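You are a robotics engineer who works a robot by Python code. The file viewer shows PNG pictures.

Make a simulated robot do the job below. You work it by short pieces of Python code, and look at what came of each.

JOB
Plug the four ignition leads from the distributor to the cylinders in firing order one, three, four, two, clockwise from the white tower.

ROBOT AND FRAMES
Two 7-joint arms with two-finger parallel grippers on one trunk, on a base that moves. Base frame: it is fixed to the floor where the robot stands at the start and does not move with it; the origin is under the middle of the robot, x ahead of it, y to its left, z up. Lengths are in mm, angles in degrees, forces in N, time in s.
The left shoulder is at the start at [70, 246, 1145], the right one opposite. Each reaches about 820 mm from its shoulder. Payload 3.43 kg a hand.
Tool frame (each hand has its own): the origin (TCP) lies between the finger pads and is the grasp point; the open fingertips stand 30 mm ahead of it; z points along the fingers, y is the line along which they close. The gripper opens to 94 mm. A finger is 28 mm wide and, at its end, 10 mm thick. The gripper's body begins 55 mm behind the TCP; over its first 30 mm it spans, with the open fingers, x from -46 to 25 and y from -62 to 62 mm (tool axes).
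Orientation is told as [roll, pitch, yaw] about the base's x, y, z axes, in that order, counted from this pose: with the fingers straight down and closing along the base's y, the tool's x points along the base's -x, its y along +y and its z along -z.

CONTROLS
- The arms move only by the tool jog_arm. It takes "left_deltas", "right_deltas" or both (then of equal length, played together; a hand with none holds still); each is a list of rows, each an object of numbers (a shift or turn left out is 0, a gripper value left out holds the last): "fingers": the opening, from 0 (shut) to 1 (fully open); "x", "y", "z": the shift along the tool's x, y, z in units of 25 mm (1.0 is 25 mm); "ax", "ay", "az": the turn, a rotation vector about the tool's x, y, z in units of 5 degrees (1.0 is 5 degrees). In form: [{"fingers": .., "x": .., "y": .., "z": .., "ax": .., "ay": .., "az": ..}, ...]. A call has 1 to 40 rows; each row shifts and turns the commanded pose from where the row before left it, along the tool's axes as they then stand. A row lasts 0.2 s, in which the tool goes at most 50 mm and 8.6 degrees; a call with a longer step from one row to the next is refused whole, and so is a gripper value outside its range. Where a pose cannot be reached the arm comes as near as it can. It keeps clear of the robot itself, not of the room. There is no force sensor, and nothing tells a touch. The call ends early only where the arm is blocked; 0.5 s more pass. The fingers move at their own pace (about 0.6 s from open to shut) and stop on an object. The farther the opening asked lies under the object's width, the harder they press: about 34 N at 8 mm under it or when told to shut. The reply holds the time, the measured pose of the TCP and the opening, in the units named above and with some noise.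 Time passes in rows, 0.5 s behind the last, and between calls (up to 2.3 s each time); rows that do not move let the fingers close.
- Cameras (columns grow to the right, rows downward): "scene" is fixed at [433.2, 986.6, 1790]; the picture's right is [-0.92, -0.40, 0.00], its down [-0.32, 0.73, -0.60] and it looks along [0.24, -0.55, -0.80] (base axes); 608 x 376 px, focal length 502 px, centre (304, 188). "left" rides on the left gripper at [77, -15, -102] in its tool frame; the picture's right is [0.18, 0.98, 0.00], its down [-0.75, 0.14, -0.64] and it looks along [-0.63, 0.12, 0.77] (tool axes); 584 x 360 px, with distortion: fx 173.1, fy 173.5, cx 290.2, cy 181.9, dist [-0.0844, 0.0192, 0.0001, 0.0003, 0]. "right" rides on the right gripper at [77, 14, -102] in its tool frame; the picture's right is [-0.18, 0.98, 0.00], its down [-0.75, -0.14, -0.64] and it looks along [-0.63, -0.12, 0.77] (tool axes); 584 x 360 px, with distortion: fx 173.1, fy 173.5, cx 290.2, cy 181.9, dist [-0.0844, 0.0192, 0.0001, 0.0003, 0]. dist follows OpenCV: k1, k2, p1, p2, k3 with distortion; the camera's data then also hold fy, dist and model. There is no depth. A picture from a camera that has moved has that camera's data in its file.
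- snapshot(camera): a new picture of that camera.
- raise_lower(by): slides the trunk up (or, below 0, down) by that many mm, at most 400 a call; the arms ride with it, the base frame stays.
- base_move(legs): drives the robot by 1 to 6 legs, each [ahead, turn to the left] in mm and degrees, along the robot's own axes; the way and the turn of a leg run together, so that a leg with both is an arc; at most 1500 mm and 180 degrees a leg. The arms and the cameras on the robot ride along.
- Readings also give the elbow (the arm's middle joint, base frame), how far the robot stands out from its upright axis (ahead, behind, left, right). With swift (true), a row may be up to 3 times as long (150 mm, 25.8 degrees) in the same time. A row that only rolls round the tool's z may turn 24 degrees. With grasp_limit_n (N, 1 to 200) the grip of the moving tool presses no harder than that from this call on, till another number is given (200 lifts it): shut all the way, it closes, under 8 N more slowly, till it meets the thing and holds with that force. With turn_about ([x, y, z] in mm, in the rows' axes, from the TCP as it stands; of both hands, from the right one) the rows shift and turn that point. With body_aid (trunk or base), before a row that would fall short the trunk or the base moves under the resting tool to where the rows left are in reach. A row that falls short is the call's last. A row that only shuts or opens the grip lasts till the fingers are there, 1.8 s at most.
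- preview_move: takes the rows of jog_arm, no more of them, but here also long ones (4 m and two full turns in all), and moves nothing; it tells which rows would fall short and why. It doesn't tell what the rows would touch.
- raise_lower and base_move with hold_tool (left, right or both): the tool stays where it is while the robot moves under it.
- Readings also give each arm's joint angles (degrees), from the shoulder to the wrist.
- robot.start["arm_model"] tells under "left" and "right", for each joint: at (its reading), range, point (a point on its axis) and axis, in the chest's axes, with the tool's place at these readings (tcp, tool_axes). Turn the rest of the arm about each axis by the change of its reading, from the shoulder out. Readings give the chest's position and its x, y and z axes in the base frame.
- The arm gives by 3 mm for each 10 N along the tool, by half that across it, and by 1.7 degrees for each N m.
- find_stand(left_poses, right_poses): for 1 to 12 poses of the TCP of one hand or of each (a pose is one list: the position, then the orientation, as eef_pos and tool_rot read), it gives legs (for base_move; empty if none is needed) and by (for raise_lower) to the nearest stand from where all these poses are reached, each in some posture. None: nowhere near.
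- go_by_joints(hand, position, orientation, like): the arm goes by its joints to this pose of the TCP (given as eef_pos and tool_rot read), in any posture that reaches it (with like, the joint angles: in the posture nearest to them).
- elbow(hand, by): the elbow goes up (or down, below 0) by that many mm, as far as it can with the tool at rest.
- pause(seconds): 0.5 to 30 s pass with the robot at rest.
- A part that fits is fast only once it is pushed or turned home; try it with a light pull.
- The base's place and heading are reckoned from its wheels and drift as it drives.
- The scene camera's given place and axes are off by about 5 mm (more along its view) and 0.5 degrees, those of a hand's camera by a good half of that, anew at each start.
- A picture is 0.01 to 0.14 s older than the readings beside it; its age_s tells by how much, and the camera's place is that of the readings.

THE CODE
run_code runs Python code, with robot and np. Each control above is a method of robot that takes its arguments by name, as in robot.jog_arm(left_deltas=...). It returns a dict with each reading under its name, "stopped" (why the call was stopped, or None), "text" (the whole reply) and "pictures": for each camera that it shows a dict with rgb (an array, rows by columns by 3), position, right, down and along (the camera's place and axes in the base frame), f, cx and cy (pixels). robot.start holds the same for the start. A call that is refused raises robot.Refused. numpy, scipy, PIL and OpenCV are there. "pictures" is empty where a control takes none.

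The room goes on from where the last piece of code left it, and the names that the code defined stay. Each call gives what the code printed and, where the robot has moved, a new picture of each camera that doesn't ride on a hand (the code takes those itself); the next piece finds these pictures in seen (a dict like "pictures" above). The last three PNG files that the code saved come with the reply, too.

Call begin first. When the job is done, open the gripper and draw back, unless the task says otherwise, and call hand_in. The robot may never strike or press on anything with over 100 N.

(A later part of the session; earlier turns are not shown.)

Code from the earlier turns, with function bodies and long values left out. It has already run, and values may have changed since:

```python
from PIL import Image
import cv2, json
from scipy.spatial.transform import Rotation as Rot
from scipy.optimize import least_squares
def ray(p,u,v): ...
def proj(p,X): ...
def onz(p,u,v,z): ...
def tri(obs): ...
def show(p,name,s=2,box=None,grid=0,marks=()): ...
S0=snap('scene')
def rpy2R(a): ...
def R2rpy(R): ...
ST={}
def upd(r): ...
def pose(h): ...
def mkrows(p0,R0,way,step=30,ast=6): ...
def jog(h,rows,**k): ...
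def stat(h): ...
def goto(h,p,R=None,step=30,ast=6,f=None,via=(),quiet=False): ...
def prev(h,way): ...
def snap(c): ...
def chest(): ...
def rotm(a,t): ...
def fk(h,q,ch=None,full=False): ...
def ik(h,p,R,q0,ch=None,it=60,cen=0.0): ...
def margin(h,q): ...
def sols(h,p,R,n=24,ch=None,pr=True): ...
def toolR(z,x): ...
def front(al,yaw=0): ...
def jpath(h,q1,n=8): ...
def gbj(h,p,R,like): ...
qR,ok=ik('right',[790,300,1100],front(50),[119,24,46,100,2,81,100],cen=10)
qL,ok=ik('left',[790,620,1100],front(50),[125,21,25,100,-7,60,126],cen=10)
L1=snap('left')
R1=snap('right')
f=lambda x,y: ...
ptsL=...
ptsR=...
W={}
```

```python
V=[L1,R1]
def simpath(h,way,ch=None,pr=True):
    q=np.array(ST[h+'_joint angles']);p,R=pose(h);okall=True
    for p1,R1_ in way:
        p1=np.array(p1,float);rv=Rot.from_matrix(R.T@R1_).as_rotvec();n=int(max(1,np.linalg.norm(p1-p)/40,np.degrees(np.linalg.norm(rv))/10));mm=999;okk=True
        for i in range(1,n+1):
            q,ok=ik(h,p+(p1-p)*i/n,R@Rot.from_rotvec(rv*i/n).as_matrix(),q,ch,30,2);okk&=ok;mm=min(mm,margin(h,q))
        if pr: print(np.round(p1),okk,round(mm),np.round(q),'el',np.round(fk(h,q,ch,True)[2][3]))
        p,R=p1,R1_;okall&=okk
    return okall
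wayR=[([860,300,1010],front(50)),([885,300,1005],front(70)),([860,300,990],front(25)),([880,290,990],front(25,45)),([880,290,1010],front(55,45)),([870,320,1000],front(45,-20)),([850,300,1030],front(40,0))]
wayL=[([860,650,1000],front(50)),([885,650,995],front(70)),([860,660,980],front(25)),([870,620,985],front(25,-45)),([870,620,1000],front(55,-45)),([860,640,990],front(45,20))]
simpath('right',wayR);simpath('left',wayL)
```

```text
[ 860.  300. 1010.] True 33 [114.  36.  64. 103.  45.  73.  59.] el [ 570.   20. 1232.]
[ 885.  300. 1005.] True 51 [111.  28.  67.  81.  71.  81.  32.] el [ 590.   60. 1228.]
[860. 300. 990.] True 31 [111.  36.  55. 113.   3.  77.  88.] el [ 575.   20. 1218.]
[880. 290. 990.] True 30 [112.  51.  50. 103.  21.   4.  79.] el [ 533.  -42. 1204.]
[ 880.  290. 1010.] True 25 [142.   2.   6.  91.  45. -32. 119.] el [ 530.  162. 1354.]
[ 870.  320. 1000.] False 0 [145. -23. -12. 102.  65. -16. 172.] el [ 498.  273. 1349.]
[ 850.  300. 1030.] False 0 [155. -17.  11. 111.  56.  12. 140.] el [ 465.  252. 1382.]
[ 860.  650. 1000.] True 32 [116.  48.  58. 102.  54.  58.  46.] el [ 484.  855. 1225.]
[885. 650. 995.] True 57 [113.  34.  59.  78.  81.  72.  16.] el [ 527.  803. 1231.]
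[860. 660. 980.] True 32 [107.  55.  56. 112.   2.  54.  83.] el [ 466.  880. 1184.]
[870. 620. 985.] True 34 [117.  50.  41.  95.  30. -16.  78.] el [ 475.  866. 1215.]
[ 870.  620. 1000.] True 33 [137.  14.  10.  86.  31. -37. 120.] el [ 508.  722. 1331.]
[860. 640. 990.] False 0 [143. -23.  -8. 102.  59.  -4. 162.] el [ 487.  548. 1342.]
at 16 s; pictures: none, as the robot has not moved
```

```python
wayR=[([860,300,1010],front(50)),([885,300,1005],front(70)),([880,290,1010],front(65,25)),([860,300,990],front(25,10)),([860,340,1000],front(30,-20)),([870,330,1010],front(55,-25)),([830,240,1060],front(45,0))]
wayL=[([860,650,1000],front(50)),([885,650,995],front(70)),([880,600,1000],front(65,-20)),([860,660,980],front(25)),([860,600,985],front(30,25)),([870,560,995],front(55,20)),([860,510,995],front(45,10)),([860,490,985],front(25,10)),([830,600,1060],front(45,0))]
if simpath('right',wayR):
    for p,R in wayR:
        goto('right',p,R); V.append(snap('right'))
if simpath('left',wayL):
    for p,R in wayL:
        goto('left',p,R); V.append(snap('left'))
def sheet(ps,name,nc=3,s=1,box=None):
    ims=[]
    for p in ps:
        a=p['rgb'] if isinstance(p,dict) else p
        if box: a=a[box[1]:box[3],box[0]:box[2]]
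        ims.append(cv2.resize(a,None,fx=s,fy=s,interpolation=cv2.INTER_CUBIC))
    while len(ims)%nc: ims.append(ims[0]*0)
    Image.fromarray(np.vstack([np.hstack(ims[i:i+nc]) for i in range(0,len(ims),nc)])).save(name+'.png')
sheet(V[2:9],'a');sheet(V[9:],'b')
```

```text
[ 860.  300. 1010.] True 33 [114.  36.  64. 103.  45.  73.  59.] el [ 570.   20. 1232.]
[ 885.  300. 1005.] True 51 [111.  28.  67.  81.  71.  81.  32.] el [ 590.   60. 1228.]
[ 880.  290. 1010.] True 56 [109.  37.  70.  88.  74.  71.  10.] el [ 574.   17. 1216.]
[860. 300. 990.] True 29 [101.  46.  65. 115.   0.  66.  78.] el [ 558.  -20. 1175.]
[ 860.  340. 1000.] True 32 [103.  21.  68.  99.   8. 105.  77.] el [ 607.   92. 1198.]
[ 870.  330. 1010.] True 46 [101.  23.  79.  86.  33. 103.  61.] el [ 606.   85. 1193.]
[ 830.  240. 1060.] True 28 [106.  54.  81. 116.  33.  86.  47.] el [ 528.  -51. 1194.]
right err [ 0.8 -1.6 -0.9] [ 0.  -0.1  0.1] q [114.6, 36.0, 62.8, 103.2, 46.2, 71.8, 59.8]
right err [0.7 2.2 0.9] [ 0.09  0.4  -0.17] q [110.9, 27.2, 66.4, 80.0, 71.4, 81.2, 32.0]
right err [-0.7 -1.5  1. ] [-0.16 -0.52  0.23] q [110.1, 37.2, 68.9, 88.3, 74.3, 70.2, 10.1]
right err [ 0.5  2.3 -0.5] [ 0.08  0.32 -0.33] q [101.7, 45.1, 64.6, 114.5, 0.9, 66.3, 78.8]
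right err [-0.2 -0.4  0.1] [-0.14  0.05  0.04] q [105.1, 20.6, 65.6, 99.3, 9.8, 103.5, 78.7]
right err [ 1.1  1.1 -0.4] [-0.04 -0.09 -0.2 ] q [102.3, 22.8, 77.5, 86.5, 34.9, 102.0, 62.4]
right err [-0.5 -3.2 -0.8] [-0.21 -0.1   0.29] q [107.8, 54.7, 78.7, 117.0, 33.7, 84.3, 47.9]
[ 860.  650. 1000.] True 32 [116.  48.  58. 102.  54.  58.  46.] el [ 484.  855. 1225.]
[885. 650. 995.] True 57 [113.  34.  59.  78.  81.  72.  16.] el [ 527.  803. 1231.]
[ 880.  600. 1000.] True 58 [111.  36.  64.  83.  82.  66.   3.] el [ 526.  809. 1222.]
[860. 660. 980.] True 32 [103.  57.  61. 112.   2.  54.  79.] el [ 463.  884. 1170.]
[860. 600. 985.] True 34 [104.  33.  64. 104.   7.  94.  79.] el [ 541.  798. 1192.]
[870. 560. 995.] True 46 [102.  29.  76.  89.  40.  89.  56.] el [ 553.  777. 1193.]
[860. 510. 995.] True 47 [102.  27.  74.  97.  29.  84.  63.] el [ 557.  769. 1192.]
[860. 490. 985.] True 43 [101.  22.  66. 101.   1.  89.  81.] el [ 567.  749. 1185.]
[ 830.  600. 1060.] True 33 [111.  49.  74. 111.  41.  75.  46.] el [ 483.  860. 1212.]
left err [1.2 0.1 1.4] [-0.   0.   0.2] q [118.7, 46.1, 54.5, 101.7, 55.6, 56.2, 47.3]
left err [-0.2  0.4 -1.3] [-0.19  0.   -0.17] q [114.2, 34.2, 57.5, 78.3, 82.3, 71.1, 16.6]
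left err [-2.2 -1.   1.1] [ 0.37 -0.03 -0.03] q [113.0, 35.0, 61.4, 83.3, 83.8, 64.3, 4.2]
left err [ 1.8  1.7 -3. ] [-0.26  0.2  -0.24] q [104.0, 56.1, 59.4, 111.6, 2.1, 53.1, 80.7]
left err [ 0.2 -0.8  2.5] [ 0.08 -0.29  0.31] q [106.4, 31.7, 61.0, 103.6, 9.4, 92.6, 81.4]
left err [ 0.5 -0.4 -0.6] [-0.3   0.1  -0.07] q [103.8, 28.5, 73.2, 89.5, 42.0, 86.7, 57.8]
left err [-2.  -0.1 -0.3] [ 0.38 -0.14 -0.15] q [104.0, 26.6, 71.2, 97.4, 30.8, 82.0, 64.8]
left err [ 2.5  0.  -0.4] [-0.32  0.35 -0.24] q [103.2, 21.5, 63.3, 101.4, 4.1, 86.7, 83.4]
left err [-2.4 -1.1 -0.5] [-0.07 -0.3   0.13] q [115.0, 48.9, 69.8, 111.7, 42.6, 72.3, 49.3]
at 41 s; pictures: scene, a.png, b.png
```

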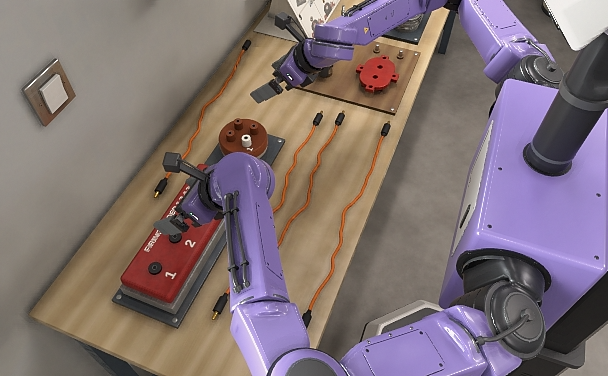

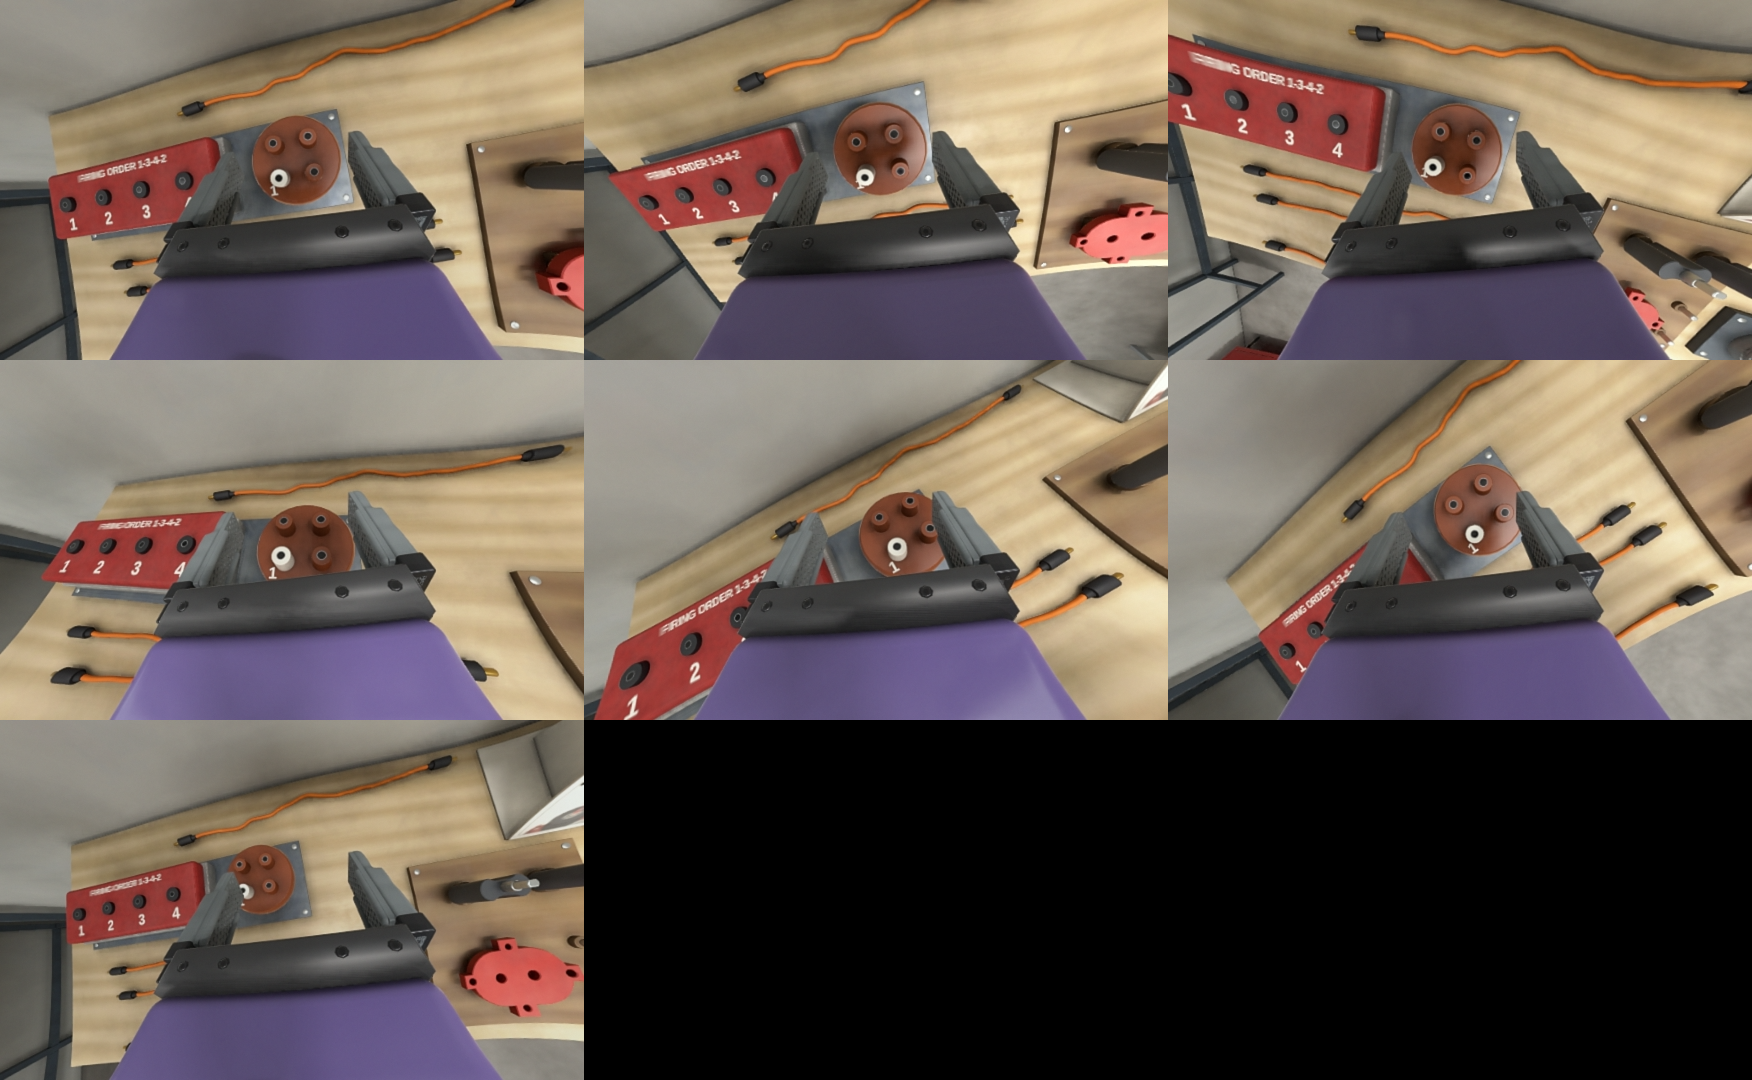

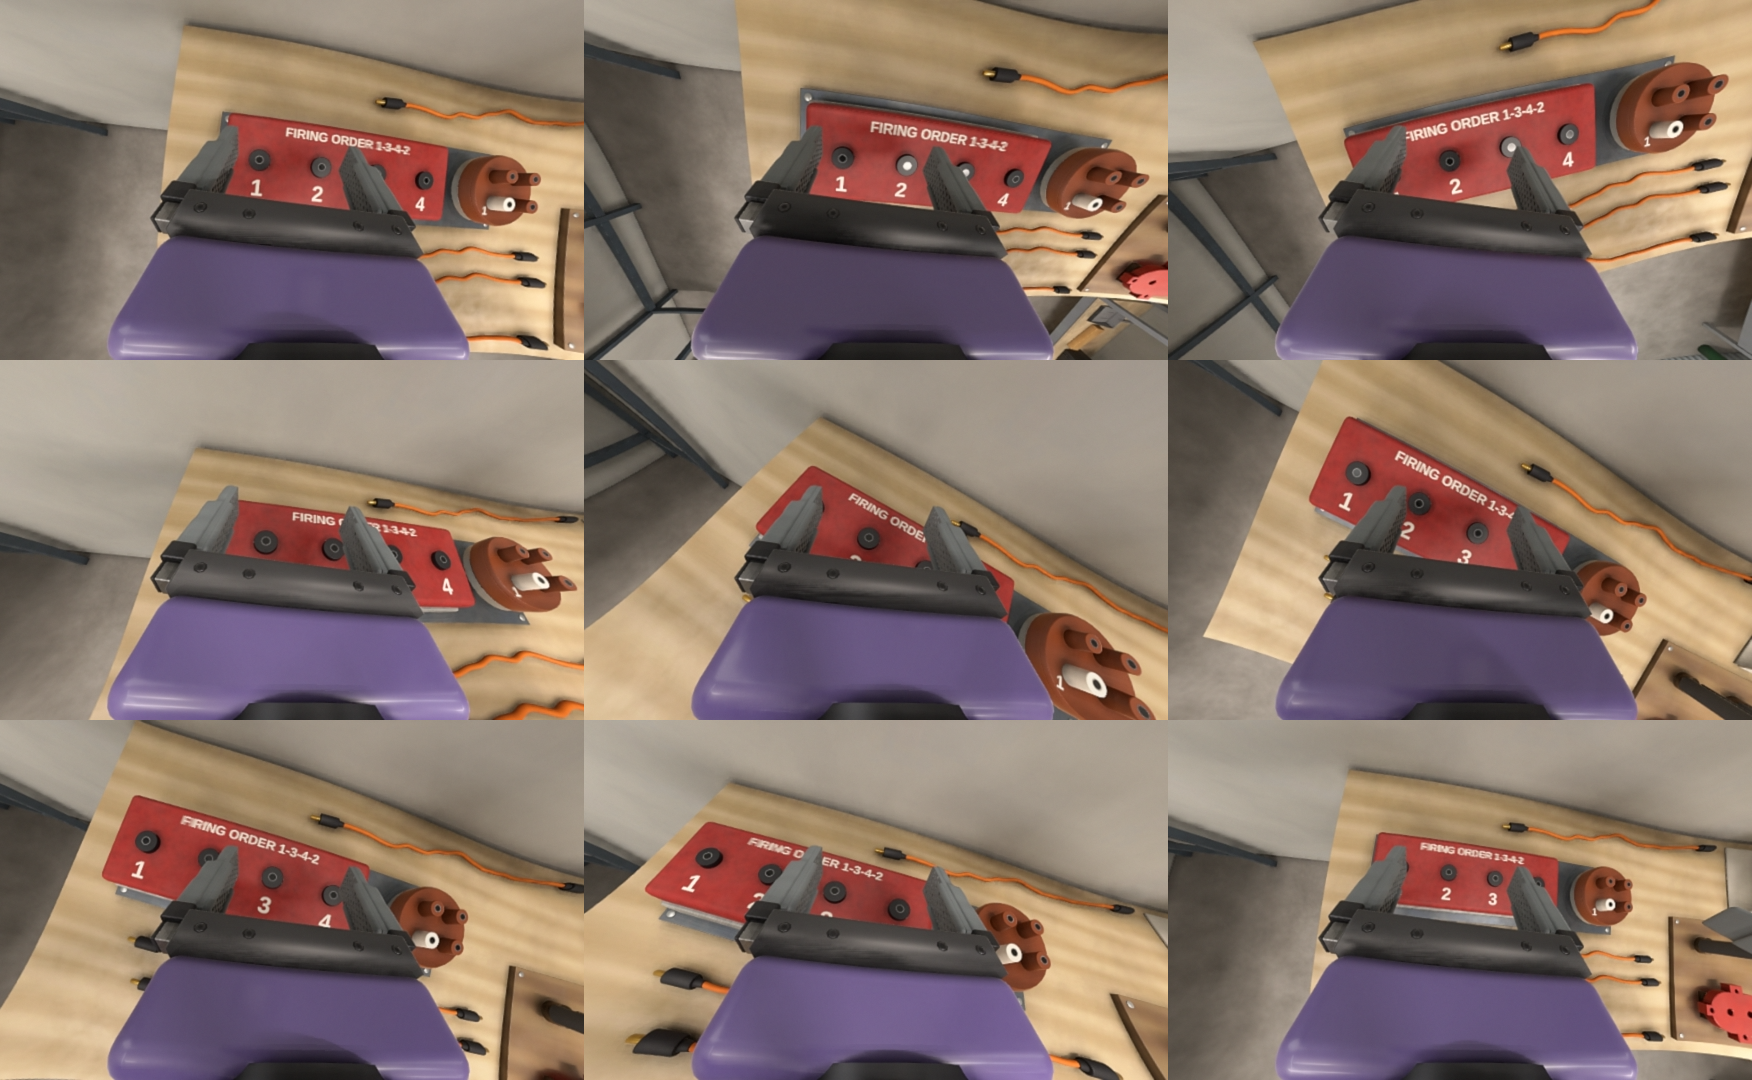

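```python
for i in range(4):
    upd(robot.pause(seconds=0.5)); p=snap('left'); print(ST['left_eef_pos'],ST['left_tool_rot'],p['position'],p['along']*100,ST['right_eef_pos'],ST['chest position'])
p,R=pose('left');print(R.T@(snap('left')['position']-p))
keys=['c1','c2','c3','c4','t1','t3','t4','t2']
def patch(p,X,half=14,s=5,mark=None):
    uv=proj(p,X) if len(X)==3 else np.array(X)
    M=np.array([[1/s,0,uv[0]-half+.5/s],[0,1/s,uv[1]-half+.5/s]])
    a=cv2.warpAffine(p['rgb'],M,(2*half*s,2*half*s),flags=cv2.INTER_CUBIC|cv2.WARP_INVERSE_MAP)
    if mark is not None:
        c=(np.array(mark)-uv+half)*s-.5; cv2.circle(a,(int(round(c[0])),int(round(c[1]))),1,(0,255,0),-1)
    return a
sheet([patch(p,W[k],mark=proj(p,W[k])) for p in V[1:9] for k in keys],'a',8)
sheet([patch(p,W[k],mark=proj(p,W[k])) for p in [V[0]]+V[9:] for k in keys],'b',8)
```

```text
[827.9, 600.0, 1060.9] [0.0, 45.2, -179.7] [ 810.5  614.4 1186.8] [ 10.16 -11.82 -98.78] [829.8, 236.9, 1059.3] [242.8, 396.5, 1145.9]
[828.0, 599.9, 1060.9] [0.0, 45.2, -179.7] [ 810.5  614.4 1186.8] [ 10.18 -11.81 -98.78] [829.8, 236.9, 1059.3] [242.8, 396.6, 1145.9]
[828.0, 599.9, 1060.9] [0.0, 45.2, -179.7] [ 810.5  614.3 1186.8] [ 10.18 -11.8  -98.78] [829.8, 236.9, 1059.3] [242.8, 396.5, 1145.9]
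[828.0, 599.9, 1060.9] [0.0, 45.2, -179.7] [ 810.5  614.3 1186.8] [ 10.18 -11.8  -98.78] [829.8, 236.9, 1059.3] [242.8, 396.5, 1145.9]
[  77.06  -14.49 -101.08]
at 43 s; pictures: scene, a.png, b.png
```

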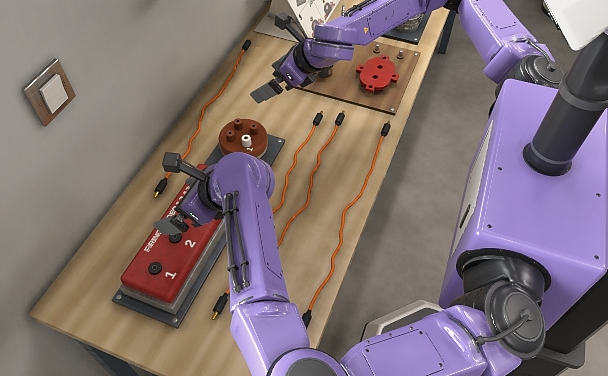

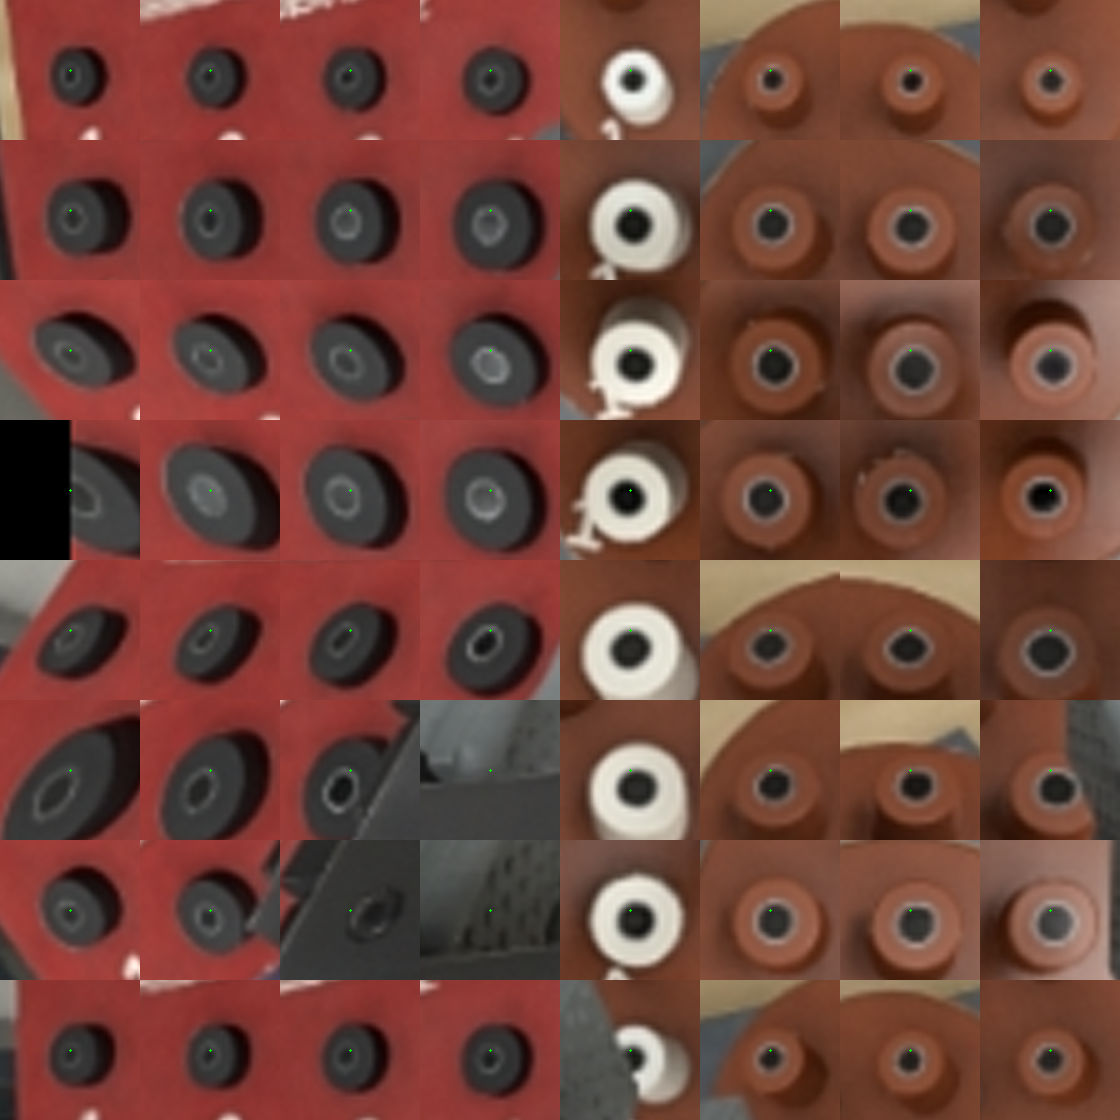

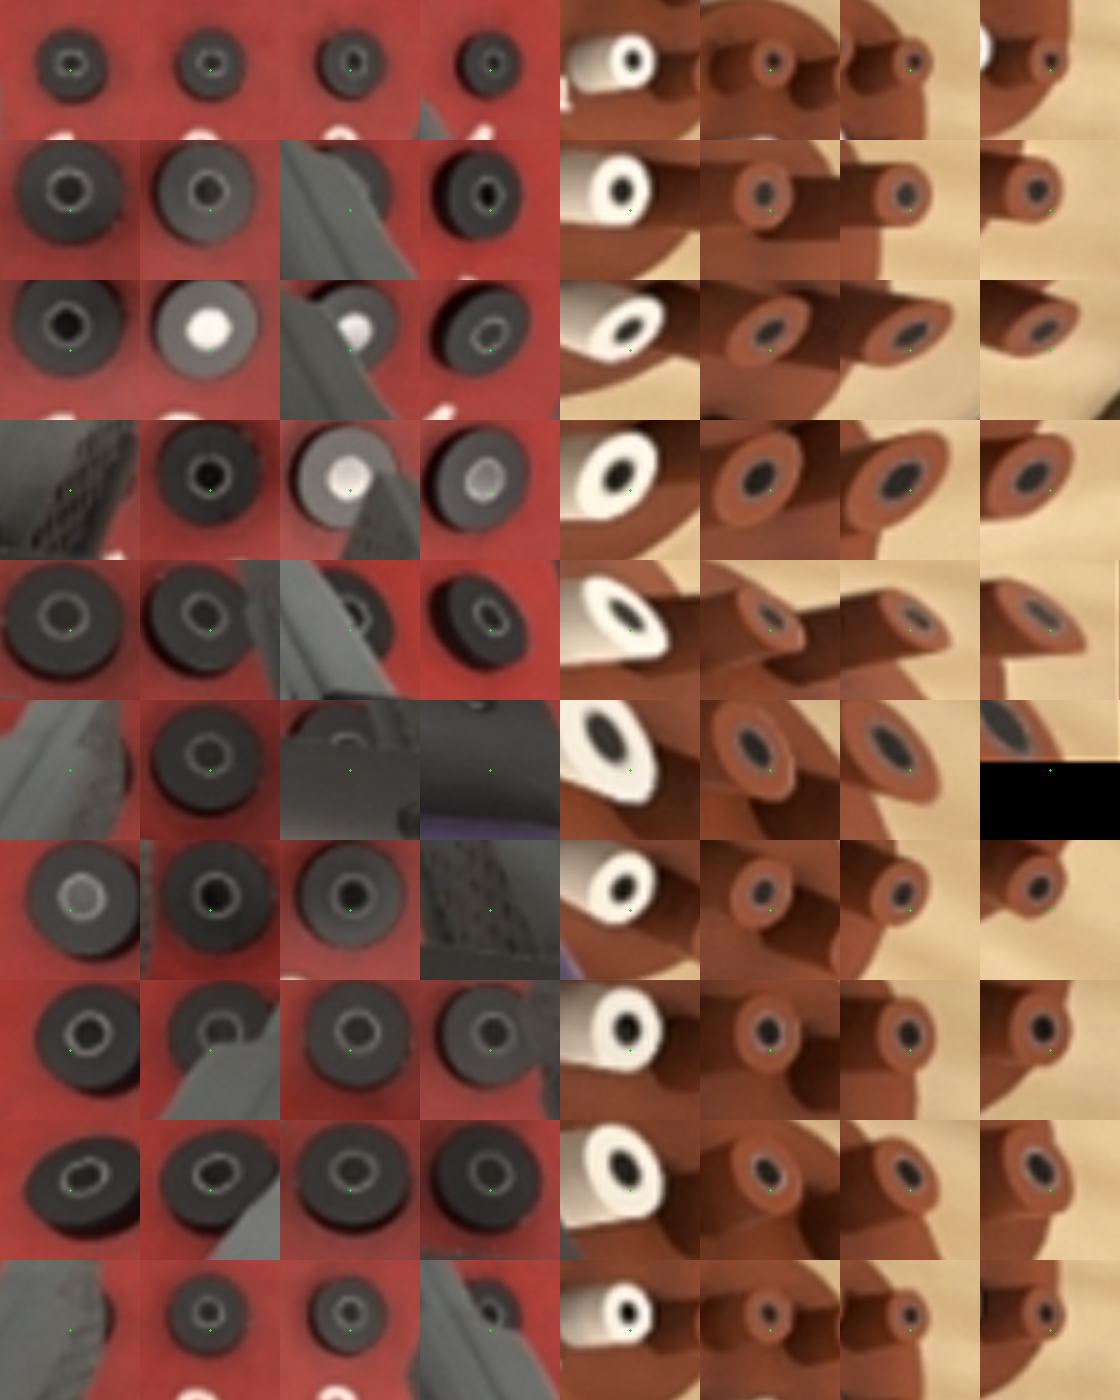

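```python
from scipy.ndimage import map_coordinates
def camR(p): return np.stack([p['right'],p['down'],p['along']],1)
HE={'left':np.zeros(6),'right':np.zeros(6),'scene':np.zeros(6)}
def corr(p,he=None):
    he=HE[p['cam']] if he is None else he
    U,_,Vt=np.linalg.svd(camR(p));R=U@Vt
    q=dict(p);q['position']=p['position']+R@he[:3];R2=R@Rot.from_rotvec(np.radians(he[3:])).as_matrix()
    q['right'],q['down'],q['along']=R2.T
    return q
def rect(p,C,half,res,ex=(0,-1,0),ey=(-1,0,0),col=False):
    g=np.arange(-half,half+res/2,res);a,b=np.meshgrid(g,g)
    X=np.array(C)+a.reshape(-1,1)*np.array(ex)+b.reshape(-1,1)*np.array(ey)
    uv=proj(p,X).astype(np.float32).reshape(len(g),len(g),2)
    im=cv2.remap(p['rgb'],uv[...,0],uv[...,1],cv2.INTER_CUBIC)
    return im if col else im.astype(float).mean(2)
def findhole(p,C,sr=6,rad=6.5,res=.25):
    im=rect(p,C,sr+rad+1,res);n=im.shape[0]//2;k=int(rad/res)
    yy,xx=np.mgrid[-k:k+1,-k:k+1];rr=np.hypot(xx,yy);m=rr<=k;bi=(rr[m]/1.5).astype(int);cnt=np.bincount(bi)
    def sc(i,j):
        v=im[n+i-k:n+i+k+1,n+j-k:n+j+k+1][m];mu=np.bincount(bi,v)/cnt
        return 1-((v-mu[bi])**2).sum()/(((v-v.mean())**2).sum()+1e-6)
    s=int(sr/res);best=max((sc(i,j),i,j) for i in range(-s,s+1,2) for j in range(-s,s+1,2))
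    best=max((sc(i,j),i,j) for i in range(best[1]-2,best[1]+3) for j in range(best[2]-2,best[2]+3))
    b,i,j=best
    def sub(a,c): return .5*(a-c)/(a-2*b+c) if a-2*b+c<0 else 0
    di=sub(sc(i-1,j),sc(i+1,j));dj=sub(sc(i,j-1),sc(i,j+1))
    X=np.array(C)+(j+dj)*res*np.array([0,-1,0])+(i+di)*res*np.array([-1,0,0])
    return proj(p,X),b,X
def detect(Vs,sr=6,thr=.75):
    O=[]
    for vi,p in enumerate(Vs):
        pc=corr(p)
        for k in keys:
            uv=proj(pc,W[k]);d=W[k]-pc['position']
            if not(20<uv[0]<564 and 20<uv[1]<340) or -d[2]/np.linalg.norm(d)<0.55: continue
            uv,s,X=findhole(pc,W[k],sr)
            if s>thr: O.append((vi,k,uv,s))
    return O
def BA(Vs,O):
    def un(x): return {'left':x[:6],'right':x[6:12]},{k:x[12+3*i:15+3*i] for i,k in enumerate(keys)}
    def res(x):
        he,w=un(x);pc=[corr(p,he[p['cam']]) for p in Vs]
        return np.r_[np.concatenate([(proj(pc[vi],w[k])-uv)/.25 for vi,k,uv,s in O]),x[:12]/np.array([3,3,3,.4,.4,.4]*2)]
    s=least_squares(res,np.r_[HE['left'],HE['right'],np.concatenate([W[k] for k in keys])],loss='soft_l1')
    he,w=un(s.x);HE.update(he);W.update(w);e=s.fun[:-12].reshape(-1,2)*.25
    print('n',len(O),'med',np.median(np.linalg.norm(e,axis=1)),'HE',he)
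    for k in keys: print(k,W[k])
    for vi in range(len(Vs)):
        ee=np.array([e[i] for i,o in enumerate(O) if o[0]==vi])
        if len(ee): print(vi,Vs[vi]['cam'],len(ee),np.median(ee,0),np.abs(ee).max().round(2))
O=detect(V);BA(V,O)
```

```text
n 96 med 0.4308838774789984 HE {'left': array([-0.95,  5.15, -2.62, -0.19, -0.35, -0.1 ]), 'right': array([-0.38, -1.75,  2.88,  0.11, -0.11, -0.3 ])}
c1 [872.14 681.3  926.48]
c2 [874.8  606.42 926.95]
c3 [877.73 531.54 927.19]
c4 [880.65 456.62 926.96]
t1 [865.15 321.53 939.39]
t3 [906.18 323.09 939.43]
t4 [907.7  282.18 939.63]
t2 [866.81 280.54 939.47]
0 left 8 [-0.34 -0.32] 0.57
1 right 8 [ 0.13 -0.1 ] 0.24
2 right 6 [-0.21 -0.19] 0.4
3 right 6 [-0.55 -0.5 ] 0.72
4 right 5 [0.68 0.67] 0.91
5 right 6 [ 0.16 -0.05] 0.32
6 right 6 [-0.03  0.05] 0.32
7 right 5 [0.09 0.66] 0.73
8 right 6 [-0.12  0.24] 0.37
9 left 3 [-0.18  0.44] 0.47
10 left 4 [-0.64  0.2 ] 1.29
11 left 3 [ 1.08 -0.36] 1.09
12 left 3 [ 0.07 -0.27] 0.47
13 left 1 [-0.26 -1.15] 1.15
14 left 5 [-0.4  -0.89] 1.12
15 left 7 [-0.36  0.21] 0.6
16 left 8 [ 0.25 -0.  ] 0.8
17 left 6 [0.3  0.96] 1.18
at 43 s; pictures: none, as the robot has not moved
```

```python
CMD={h:pose(h) for h in['left','right']}
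def wait(s=0.5): return upd(robot.pause(seconds=s))
def goto(h,p,R=None,step=30,ast=6,f=None,via=(),quiet=False,settle=0.6,**k):
    p0,R0_=CMD[h]
    if R is None: R=R0_
    p=np.array(p,float)
    rows=mkrows(p0,R0_,list(via)+[(p,R)],step,ast)
    if f is not None: rows[0]['fingers']=f
    r=jog(h,rows,**k)
    bad=bool(r.get('stopped'))
    if settle: wait(settle)
    p1,R1_=pose(h)
    CMD[h]=(p1,R1_) if bad else (p,R)
    if not quiet: print(h,np.round(p,1),'err',p1-p,np.degrees(Rot.from_matrix(R1_@R.T).as_rotvec()),'w',ST[h+'_grip_width'],'q',np.round(ST[h+'_joint angles']))
    return not bad
def gbj(h,p,R,like):
    r=upd(robot.go_by_joints(hand=h,position=[float(v) for v in p],orientation=[float(v) for v in R2rpy(R)],like=[float(v) for v in like]));wait(.5);stat(h);CMD[h]=pose(h);return r
V2=[]
for p,R in wayL[::-1][1:]+[wayL[-1]]:
    goto('left',p,R,settle=1); V2.append(snap('left'))
for p,R in wayR[::-1][1:]+[wayR[-1]]:
    goto('right',p,R,settle=1); V2.append(snap('right'))
O2=detect(V2,3);BA(V2,O2)
```

```text
left [860. 490. 985.] err [ 1.5 -0.6 -2.2] [-0.04 -0.01  0.11] w 94.3 q [103.  22.  63. 101.   3.  87.  83.]
left [860. 510. 995.] err [ 0.3  0.4 -0.7] [-0.12 -0.12 -0.14] w 94.3 q [104.  26.  71.  97.  31.  82.  65.]
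left [870. 560. 995.] err [-0.8 -1.   0.8] [ 0.23  0.08 -0.13] w 94.3 q [104.  28.  72.  90.  42.  87.  58.]
left [860. 600. 985.] err [ 0.5 -0.4  0. ] [ 0.27  0.01 -0.17] w 94.3 q [107.  31.  60. 104.  10.  92.  82.]
left [860. 660. 980.] err [-0.9 -0.2 -1.5] [ 0.3  -0.    0.03] w 94.3 q [106.  56.  58. 112.   1.  54.  82.]
left [ 880.  600. 1000.] err [-0.4  0.  -0.6] [ 0.05 -0.12  0.14] w 94.3 q [115.  34.  58.  83.  88.  61.   4.]
left [885. 650. 995.] err [-0.6  0.3 -0.7] [0.28 0.2  0.  ] w 94.3 q [116.  32.  53.  77.  86.  69.  16.]
left [ 860.  650. 1000.] err [-0.4 -0.5 -0.4] [-0.08  0.1   0.14] w 94.3 q [123.  44.  48. 102.  59.  52.  50.]
left [ 830.  600. 1060.] err [ 1.5 -1.6 -1. ] [-0.   0.1  0.3] w 94.3 q [131.  42.  51. 111.  54.  59.  59.]
right [ 870.  330. 1010.] err [-0.6 -0.2  2.4] [ 0.11 -0.16  0.01] w 93.9 q [103.  23.  77.  87.  36. 102.  63.]
right [ 860.  340. 1000.] err [-0.5  1.4  0.9] [0.24 0.23 0.36] w 93.9 q [106.  20.  65.  99.  11. 103.  80.]
right [860. 300. 990.] err [-1.6 -0.1  0.7] [ 0.47 -0.02  0.3 ] w 93.9 q [102.  46.  64. 115.   0.  66.  79.]
right [ 880.  290. 1010.] err [-1.9  1.2  1.4] [ 0.25  0.11 -0.07] w 93.9 q [112.  36.  66.  88.  78.  68.  11.]
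right [ 885.  300. 1005.] err [-0.6  0.4  1. ] [ 0.09 -0.2  -0.07] w 93.9 q [113.  27.  63.  81.  74.  78.  34.]
right [ 860.  300. 1010.] err [-0.7  0.2  2.2] [ 0.46 -0.    0.09] w 93.9 q [118.  34.  58. 104.  49.  68.  63.]
right [ 830.  240. 1060.] err [-1.1  1.3 -1.8] [0.21 0.   0.21] w 93.9 q [128.  48.  55. 117.  45.  70.  60.]
n 80 med 0.33407935567777214 HE {'left': array([-0.51,  4.86, -1.22,  0.18, -0.32,  0.32]), 'right': array([-3.78, -1.48,  3.  ,  0.13,  0.36,  0.09])}
c1 [874.44 680.33 926.52]
c2 [876.91 605.87 926.35]
c3 [879.52 531.03 925.79]
c4 [881.77 456.51 926.7 ]
t1 [865.6  322.77 938.83]
t3 [906.37 324.   939.34]
t4 [907.98 283.17 938.85]
t2 [867.   281.88 938.52]
0 left 7 [0.06 0.03] 0.23
1 left 7 [0.05 0.12] 0.26
2 left 5 [-0.41 -0.25] 0.51
3 left 1 [1.05 0.03] 1.05
4 left 3 [-0.69  0.07] 0.9
5 left 4 [ 0.43 -0.73] 1.36
6 left 4 [0.19 0.37] 1.08
7 left 3 [-0.03 -0.1 ] 0.15
8 left 6 [ 0.09 -0.11] 0.23
9 right 5 [ 0.2  -0.28] 0.52
10 right 5 [-1.03 -0.08] 1.28
11 right 5 [ 0.17 -0.1 ] 0.97
12 right 6 [-0.04 -0.19] 0.59
13 right 6 [-0.01  0.28] 0.51
14 right 6 [-0.3  0.8] 0.9
15 right 7 [0.34 0.09] 0.95
at 82 s; pictures: scene
```

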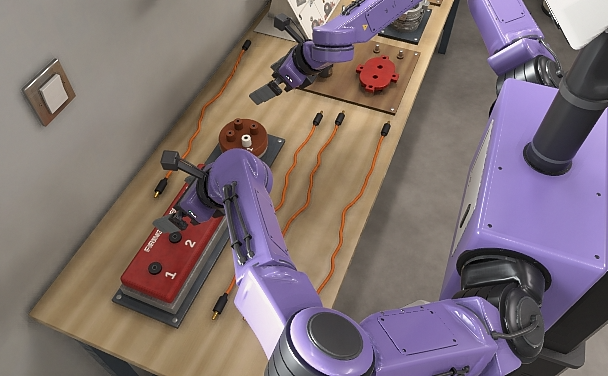

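```python
VA=V+V2; OA=detect(VA,3)
import io,contextlib
with contextlib.redirect_stdout(io.StringIO()): BA(VA,OA)
print(HE);print(W)
S0['cam']='scene'
print('peg1',tri([(S0,326.5,44),(corr(R1),*f(1358,314))]))
print('peg1 base',onz(S0,325,75,864),'peg2 base',onz(S0,341,47,864))
def pickR(d,al=15):
    # d: horizontal pin direction; tool leans back over the cable, pin toward tool -x
    d=np.array([d[0],d[1],0.]);d/=np.linalg.norm(d);a=np.radians(al);dn=np.array([0,0,-1.])
    return toolR(dn*np.cos(a)+d*np.sin(a),-d)
simpath('right',[([790,180,1050],front(75,-45)),([772,140,960],pickR([0.05,-1])),([772,130,890],pickR([0.05,-1])),([772,150,1030],pickR([0.05,-1])),([830,230,1030],front(60,90)),([866,300,1010],front(15,90)),([906,300,965],front(15,90))])
print(pickR([0.05,-1]),front(105,90))
```

```text
{'left': array([-0.82,  5.04, -1.96,  0.03, -0.35,  0.11]), 'right': array([-1.87, -1.3 ,  3.01,  0.21,  0.07, -0.16]), 'scene': array([0., 0., 0., 0., 0., 0.])}
{'c1': array([873.25, 681.02, 926.32]), 'c2': array([875.8 , 606.28, 926.48]), 'c3': array([878.4 , 531.44, 927.04]), 'c4': array([881.24, 456.8 , 926.84]), 't1': array([865.48, 322.13, 938.85]), 't3': array([906.43, 323.56, 939.12]), 't4': array([908.01, 282.61, 939.  ]), 't2': array([867.06, 281.13, 938.72]), 's1': array([825.34, 234.88, 864.24]), 'b1': array([870.01,  22.32, 864.17]), 'b2': array([607.71,  19.05, 869.  ])}
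peg1 (array([816.96, -30.35, 975.61]), [[-0.0, 0.4], [1.3, -0.3]])
peg1 base [821.37 -41.13 864.  ] peg2 base [ 825.57 -175.25  864.  ]
[ 790.  180. 1050.] True 29 [125.  47.  61. 102.  65. 103.  65.] el [ 524.  -28. 1259.]
[772. 140. 960.] True 42 [121.  47.  51. 101.  67.  99. -73.] el [ 533.  -29. 1239.]
[772. 130. 890.] True 44 [112.  48.  50. 100.  64.  91. -68.] el [ 544.  -30. 1207.]
[ 772.  150. 1030.] True 43 [127.  46.  54. 100.  68. 109. -80.] el [ 524.  -24. 1264.]
[ 830.  230. 1030.] True 48 [104.  51.  78.  84.  99.  87. -83.] el [ 542.  -38. 1189.]
[ 866.  300. 1010.] True 31 [  73.   45.  102.   70.  133.   73. -107.] el [ 558.  -14. 1087.]
[906. 300. 965.] True 34 [  72.   33.  102.   48.  130.   83. -118.] el [ 584.   39. 1070.]
[[-0.05  1.    0.01]
 [ 0.96  0.05 -0.26]
 [-0.26  0.   -0.97]] [[ 0.    1.   -0.  ]
 [ 0.97 -0.   -0.26]
 [-0.26  0.   -0.97]]
at 82 s; pictures: none, as the robot has not moved
```

```python
upd(robot.raise_lower(by=60));wait(.5)
CMD={h:pose(h) for h in['left','right']}
goto('right',[770,160,960],front(105,92),via=[([790,190,1080],front(75,0)),([775,170,1040],front(100,92))],f=0.5)
P1=snap('right')
goto('right',[770,140,925],front(105,92))
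P2=snap('right')
show(P1,'a',2.5,grid=50);show(P2,'b',6,(210,90,390,230),20)
```

```text
right [770. 160. 960.] err [-0.8  2.8  1.8] [-0.1  -0.1   0.03] w 47.4 q [120.  38.  42. 100.  76.  85. -62.]
right [770. 140. 925.] err [-1.7  1.5  0.4] [-0.1  -0.1   0.03] w 47.4 q [116.  40.  40.  99.  73.  80. -61.]
at 92 s; pictures: scene, a.png, b.png
```

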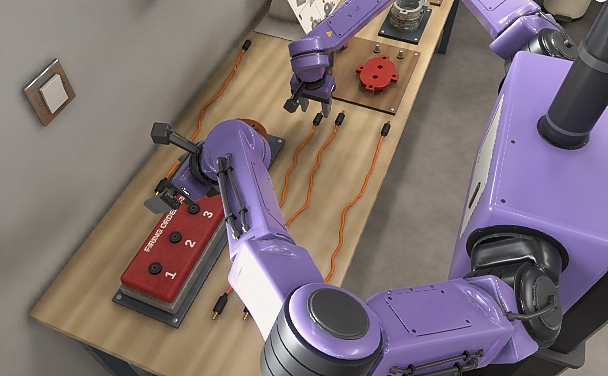

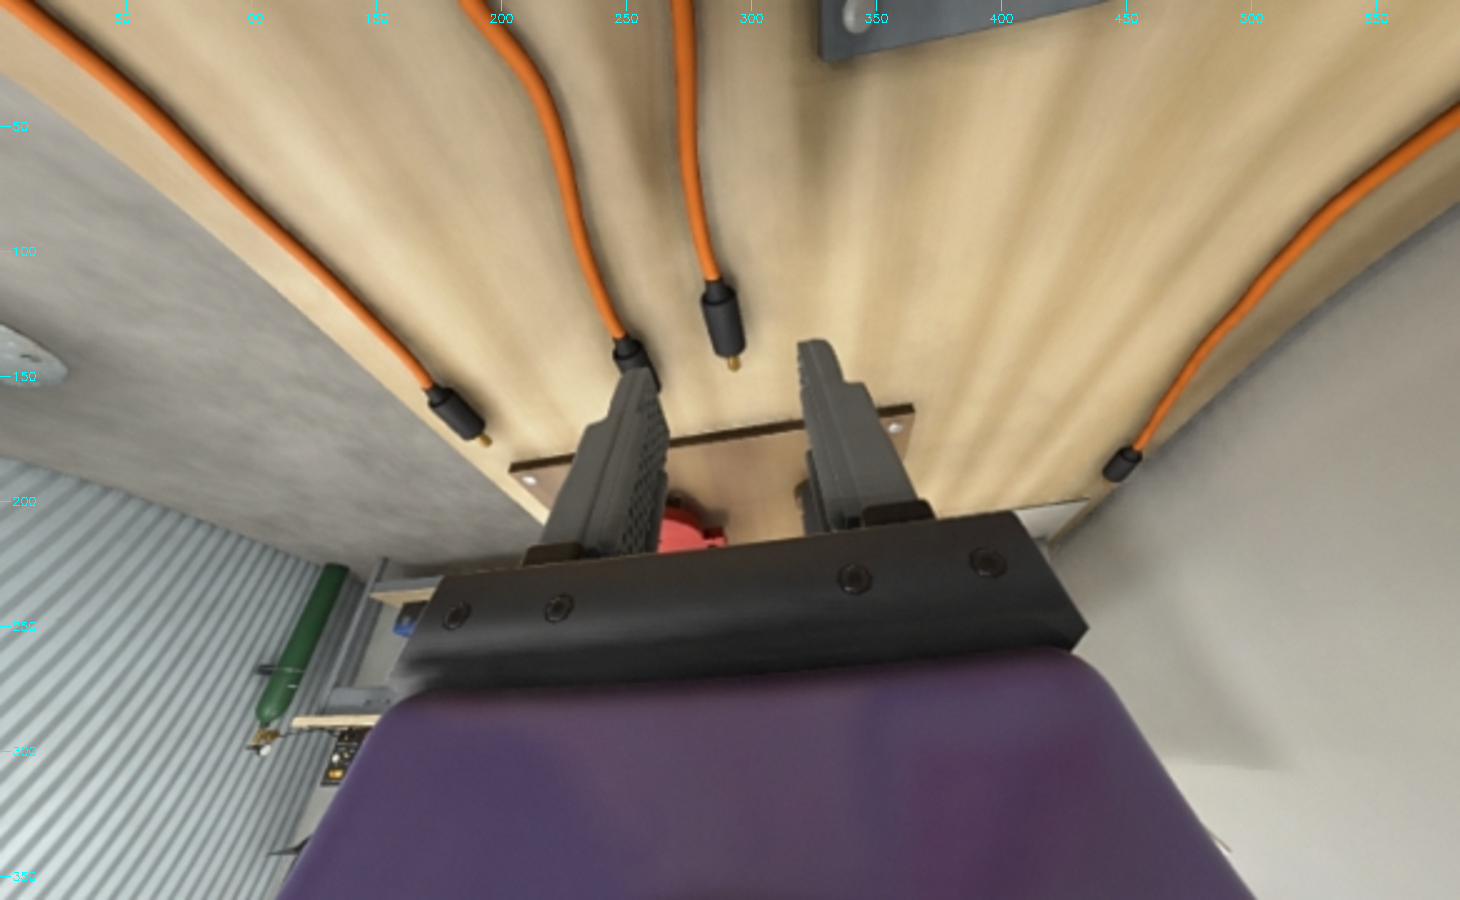

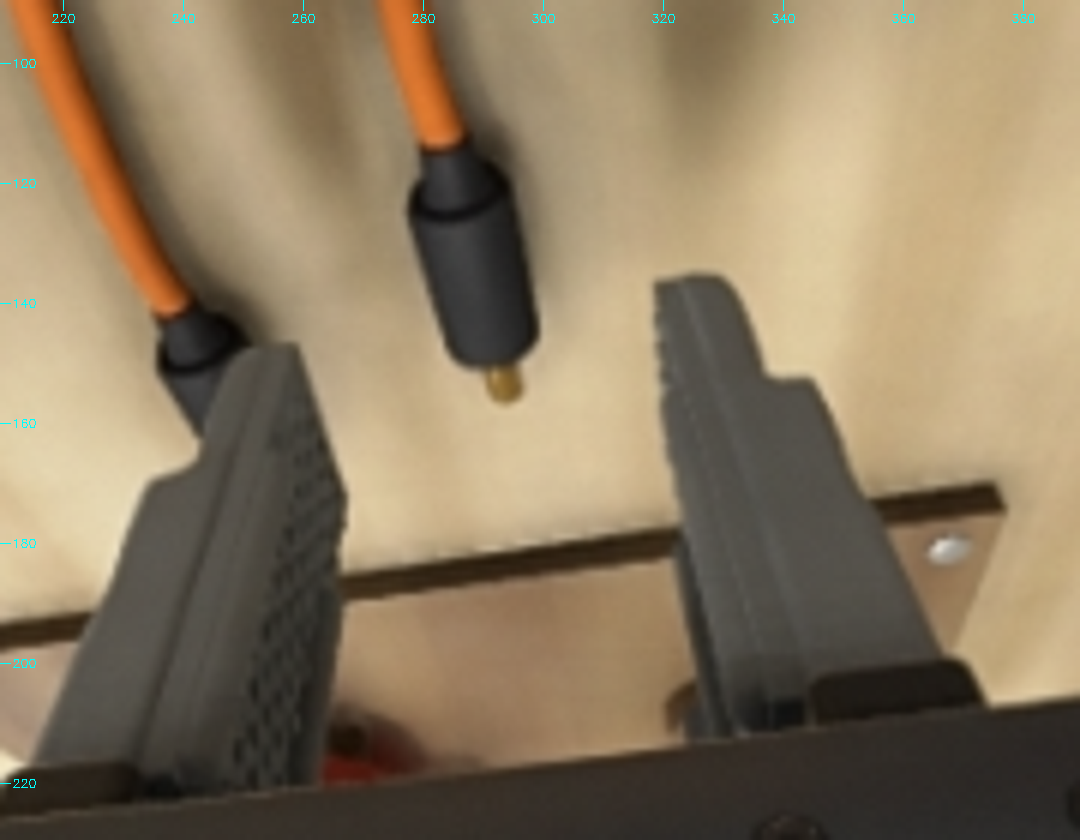

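```python
goto('right',[770,100,920],front(72,92));P3=snap('right')
goto('right',[760,120,920],front(75,20));P4=snap('right')
def rectimg(p,C,half=50,res=.2,ex=(0,-1,0),ey=(-1,0,0),grid=10):
    a=rect(corr(p),C,half,res,ex,ey,True).copy();n=a.shape[0]
    for g in np.arange(-half//grid*grid,half+1,grid):
        i=int(round((g+half)/res))
        if 0<=i<n:
            cv2.line(a,(i,0),(i,8),(0,255,255),1);cv2.putText(a,'%d'%(np.dot(C,ex)*sum(ex)+g*sum(ex)),(i-12,20),0,.35,(0,255,255),1)
            cv2.line(a,(0,i),(8,i),(0,255,255),1);cv2.putText(a,'%d'%(np.dot(C,ey)*sum(ey)+g*sum(ey)),(10,i+4),0,.35,(0,255,255),1)
    return a
sheet([rectimg(p,[770,125,864]) for p in [P1,P2,P3,P4]],'a',2)
```

```text
right [770. 100. 920.] err [-0.5  1.3  0.8] [-0.09 -0.38 -0.22] w 47.4 q [109.  64.  49.  94.  97.  69. -90.]
right [760. 120. 920.] err [-1.1  1.3 -0.3] [ 0.15  0.16 -0.25] w 47.4 q [115.  65.  45. 111.  67.  61.  13.]
at 98 s; pictures: scene, a.png
```

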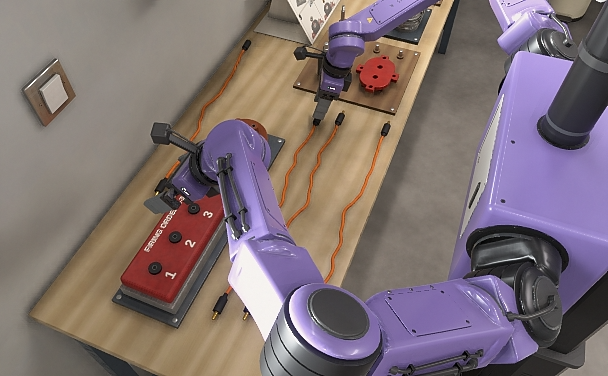

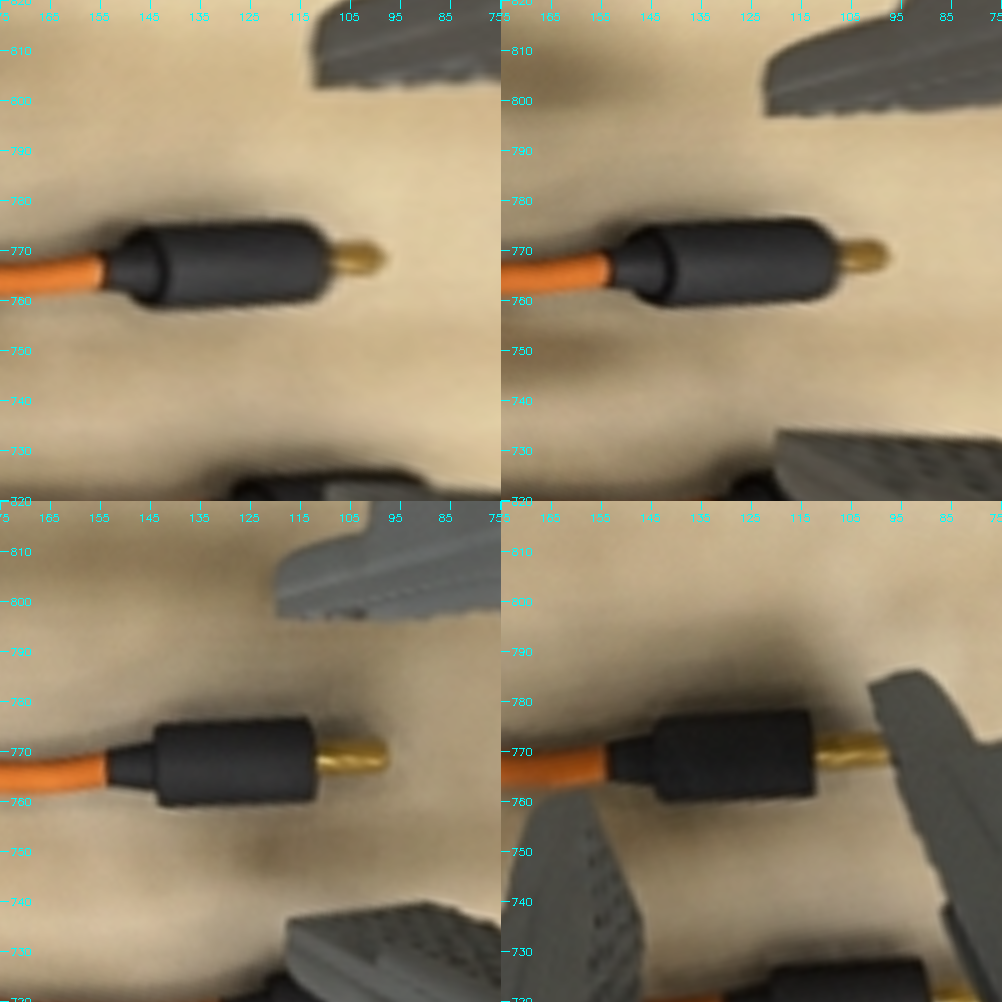

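```python
def tool2w(p,X): return p['tp']+np.atleast_2d(X)@p['tR'].T
def fing(p,w): return [[x,s*(w/2+t),30] for s in(1,-1) for x,t in[(14,0),(-14,0),(14,10)]]
show(P2,'a',7,(230,110,360,200),20,marks=proj(corr(P2),tool2w(P2,fing(P2,47.4))))
pl=V2[8]
show(pl,'b',6,(200,110,390,200),20,marks=proj(corr(pl),tool2w(pl,fing(pl,94.3))))
pr=V2[15]
show(pr,'c',6,(200,110,390,200),20,marks=proj(corr(pr),tool2w(pr,fing(pr,93.9))))
for p in [P1,P2,P3,pl,pr]:
    print(p['tR'].T@(p['position']-p['tp']),p['tR'].T@(corr(p)['position']-p['tp']))
```

```text
[  76.96   15.3  -101.43] [ 76.39  13.29 -98.28]
[  76.81   15.4  -101.59] [ 76.23  13.39 -98.45]
[  77.07   15.82 -100.47] [ 76.48  13.8  -97.33]
[  78.5   -13.28 -100.92] [  75.8   -13.63 -105.67]
[  78.91   14.56 -103.17] [  78.34   12.55 -100.03]
at 98 s; pictures: a.png, b.png, c.png
```

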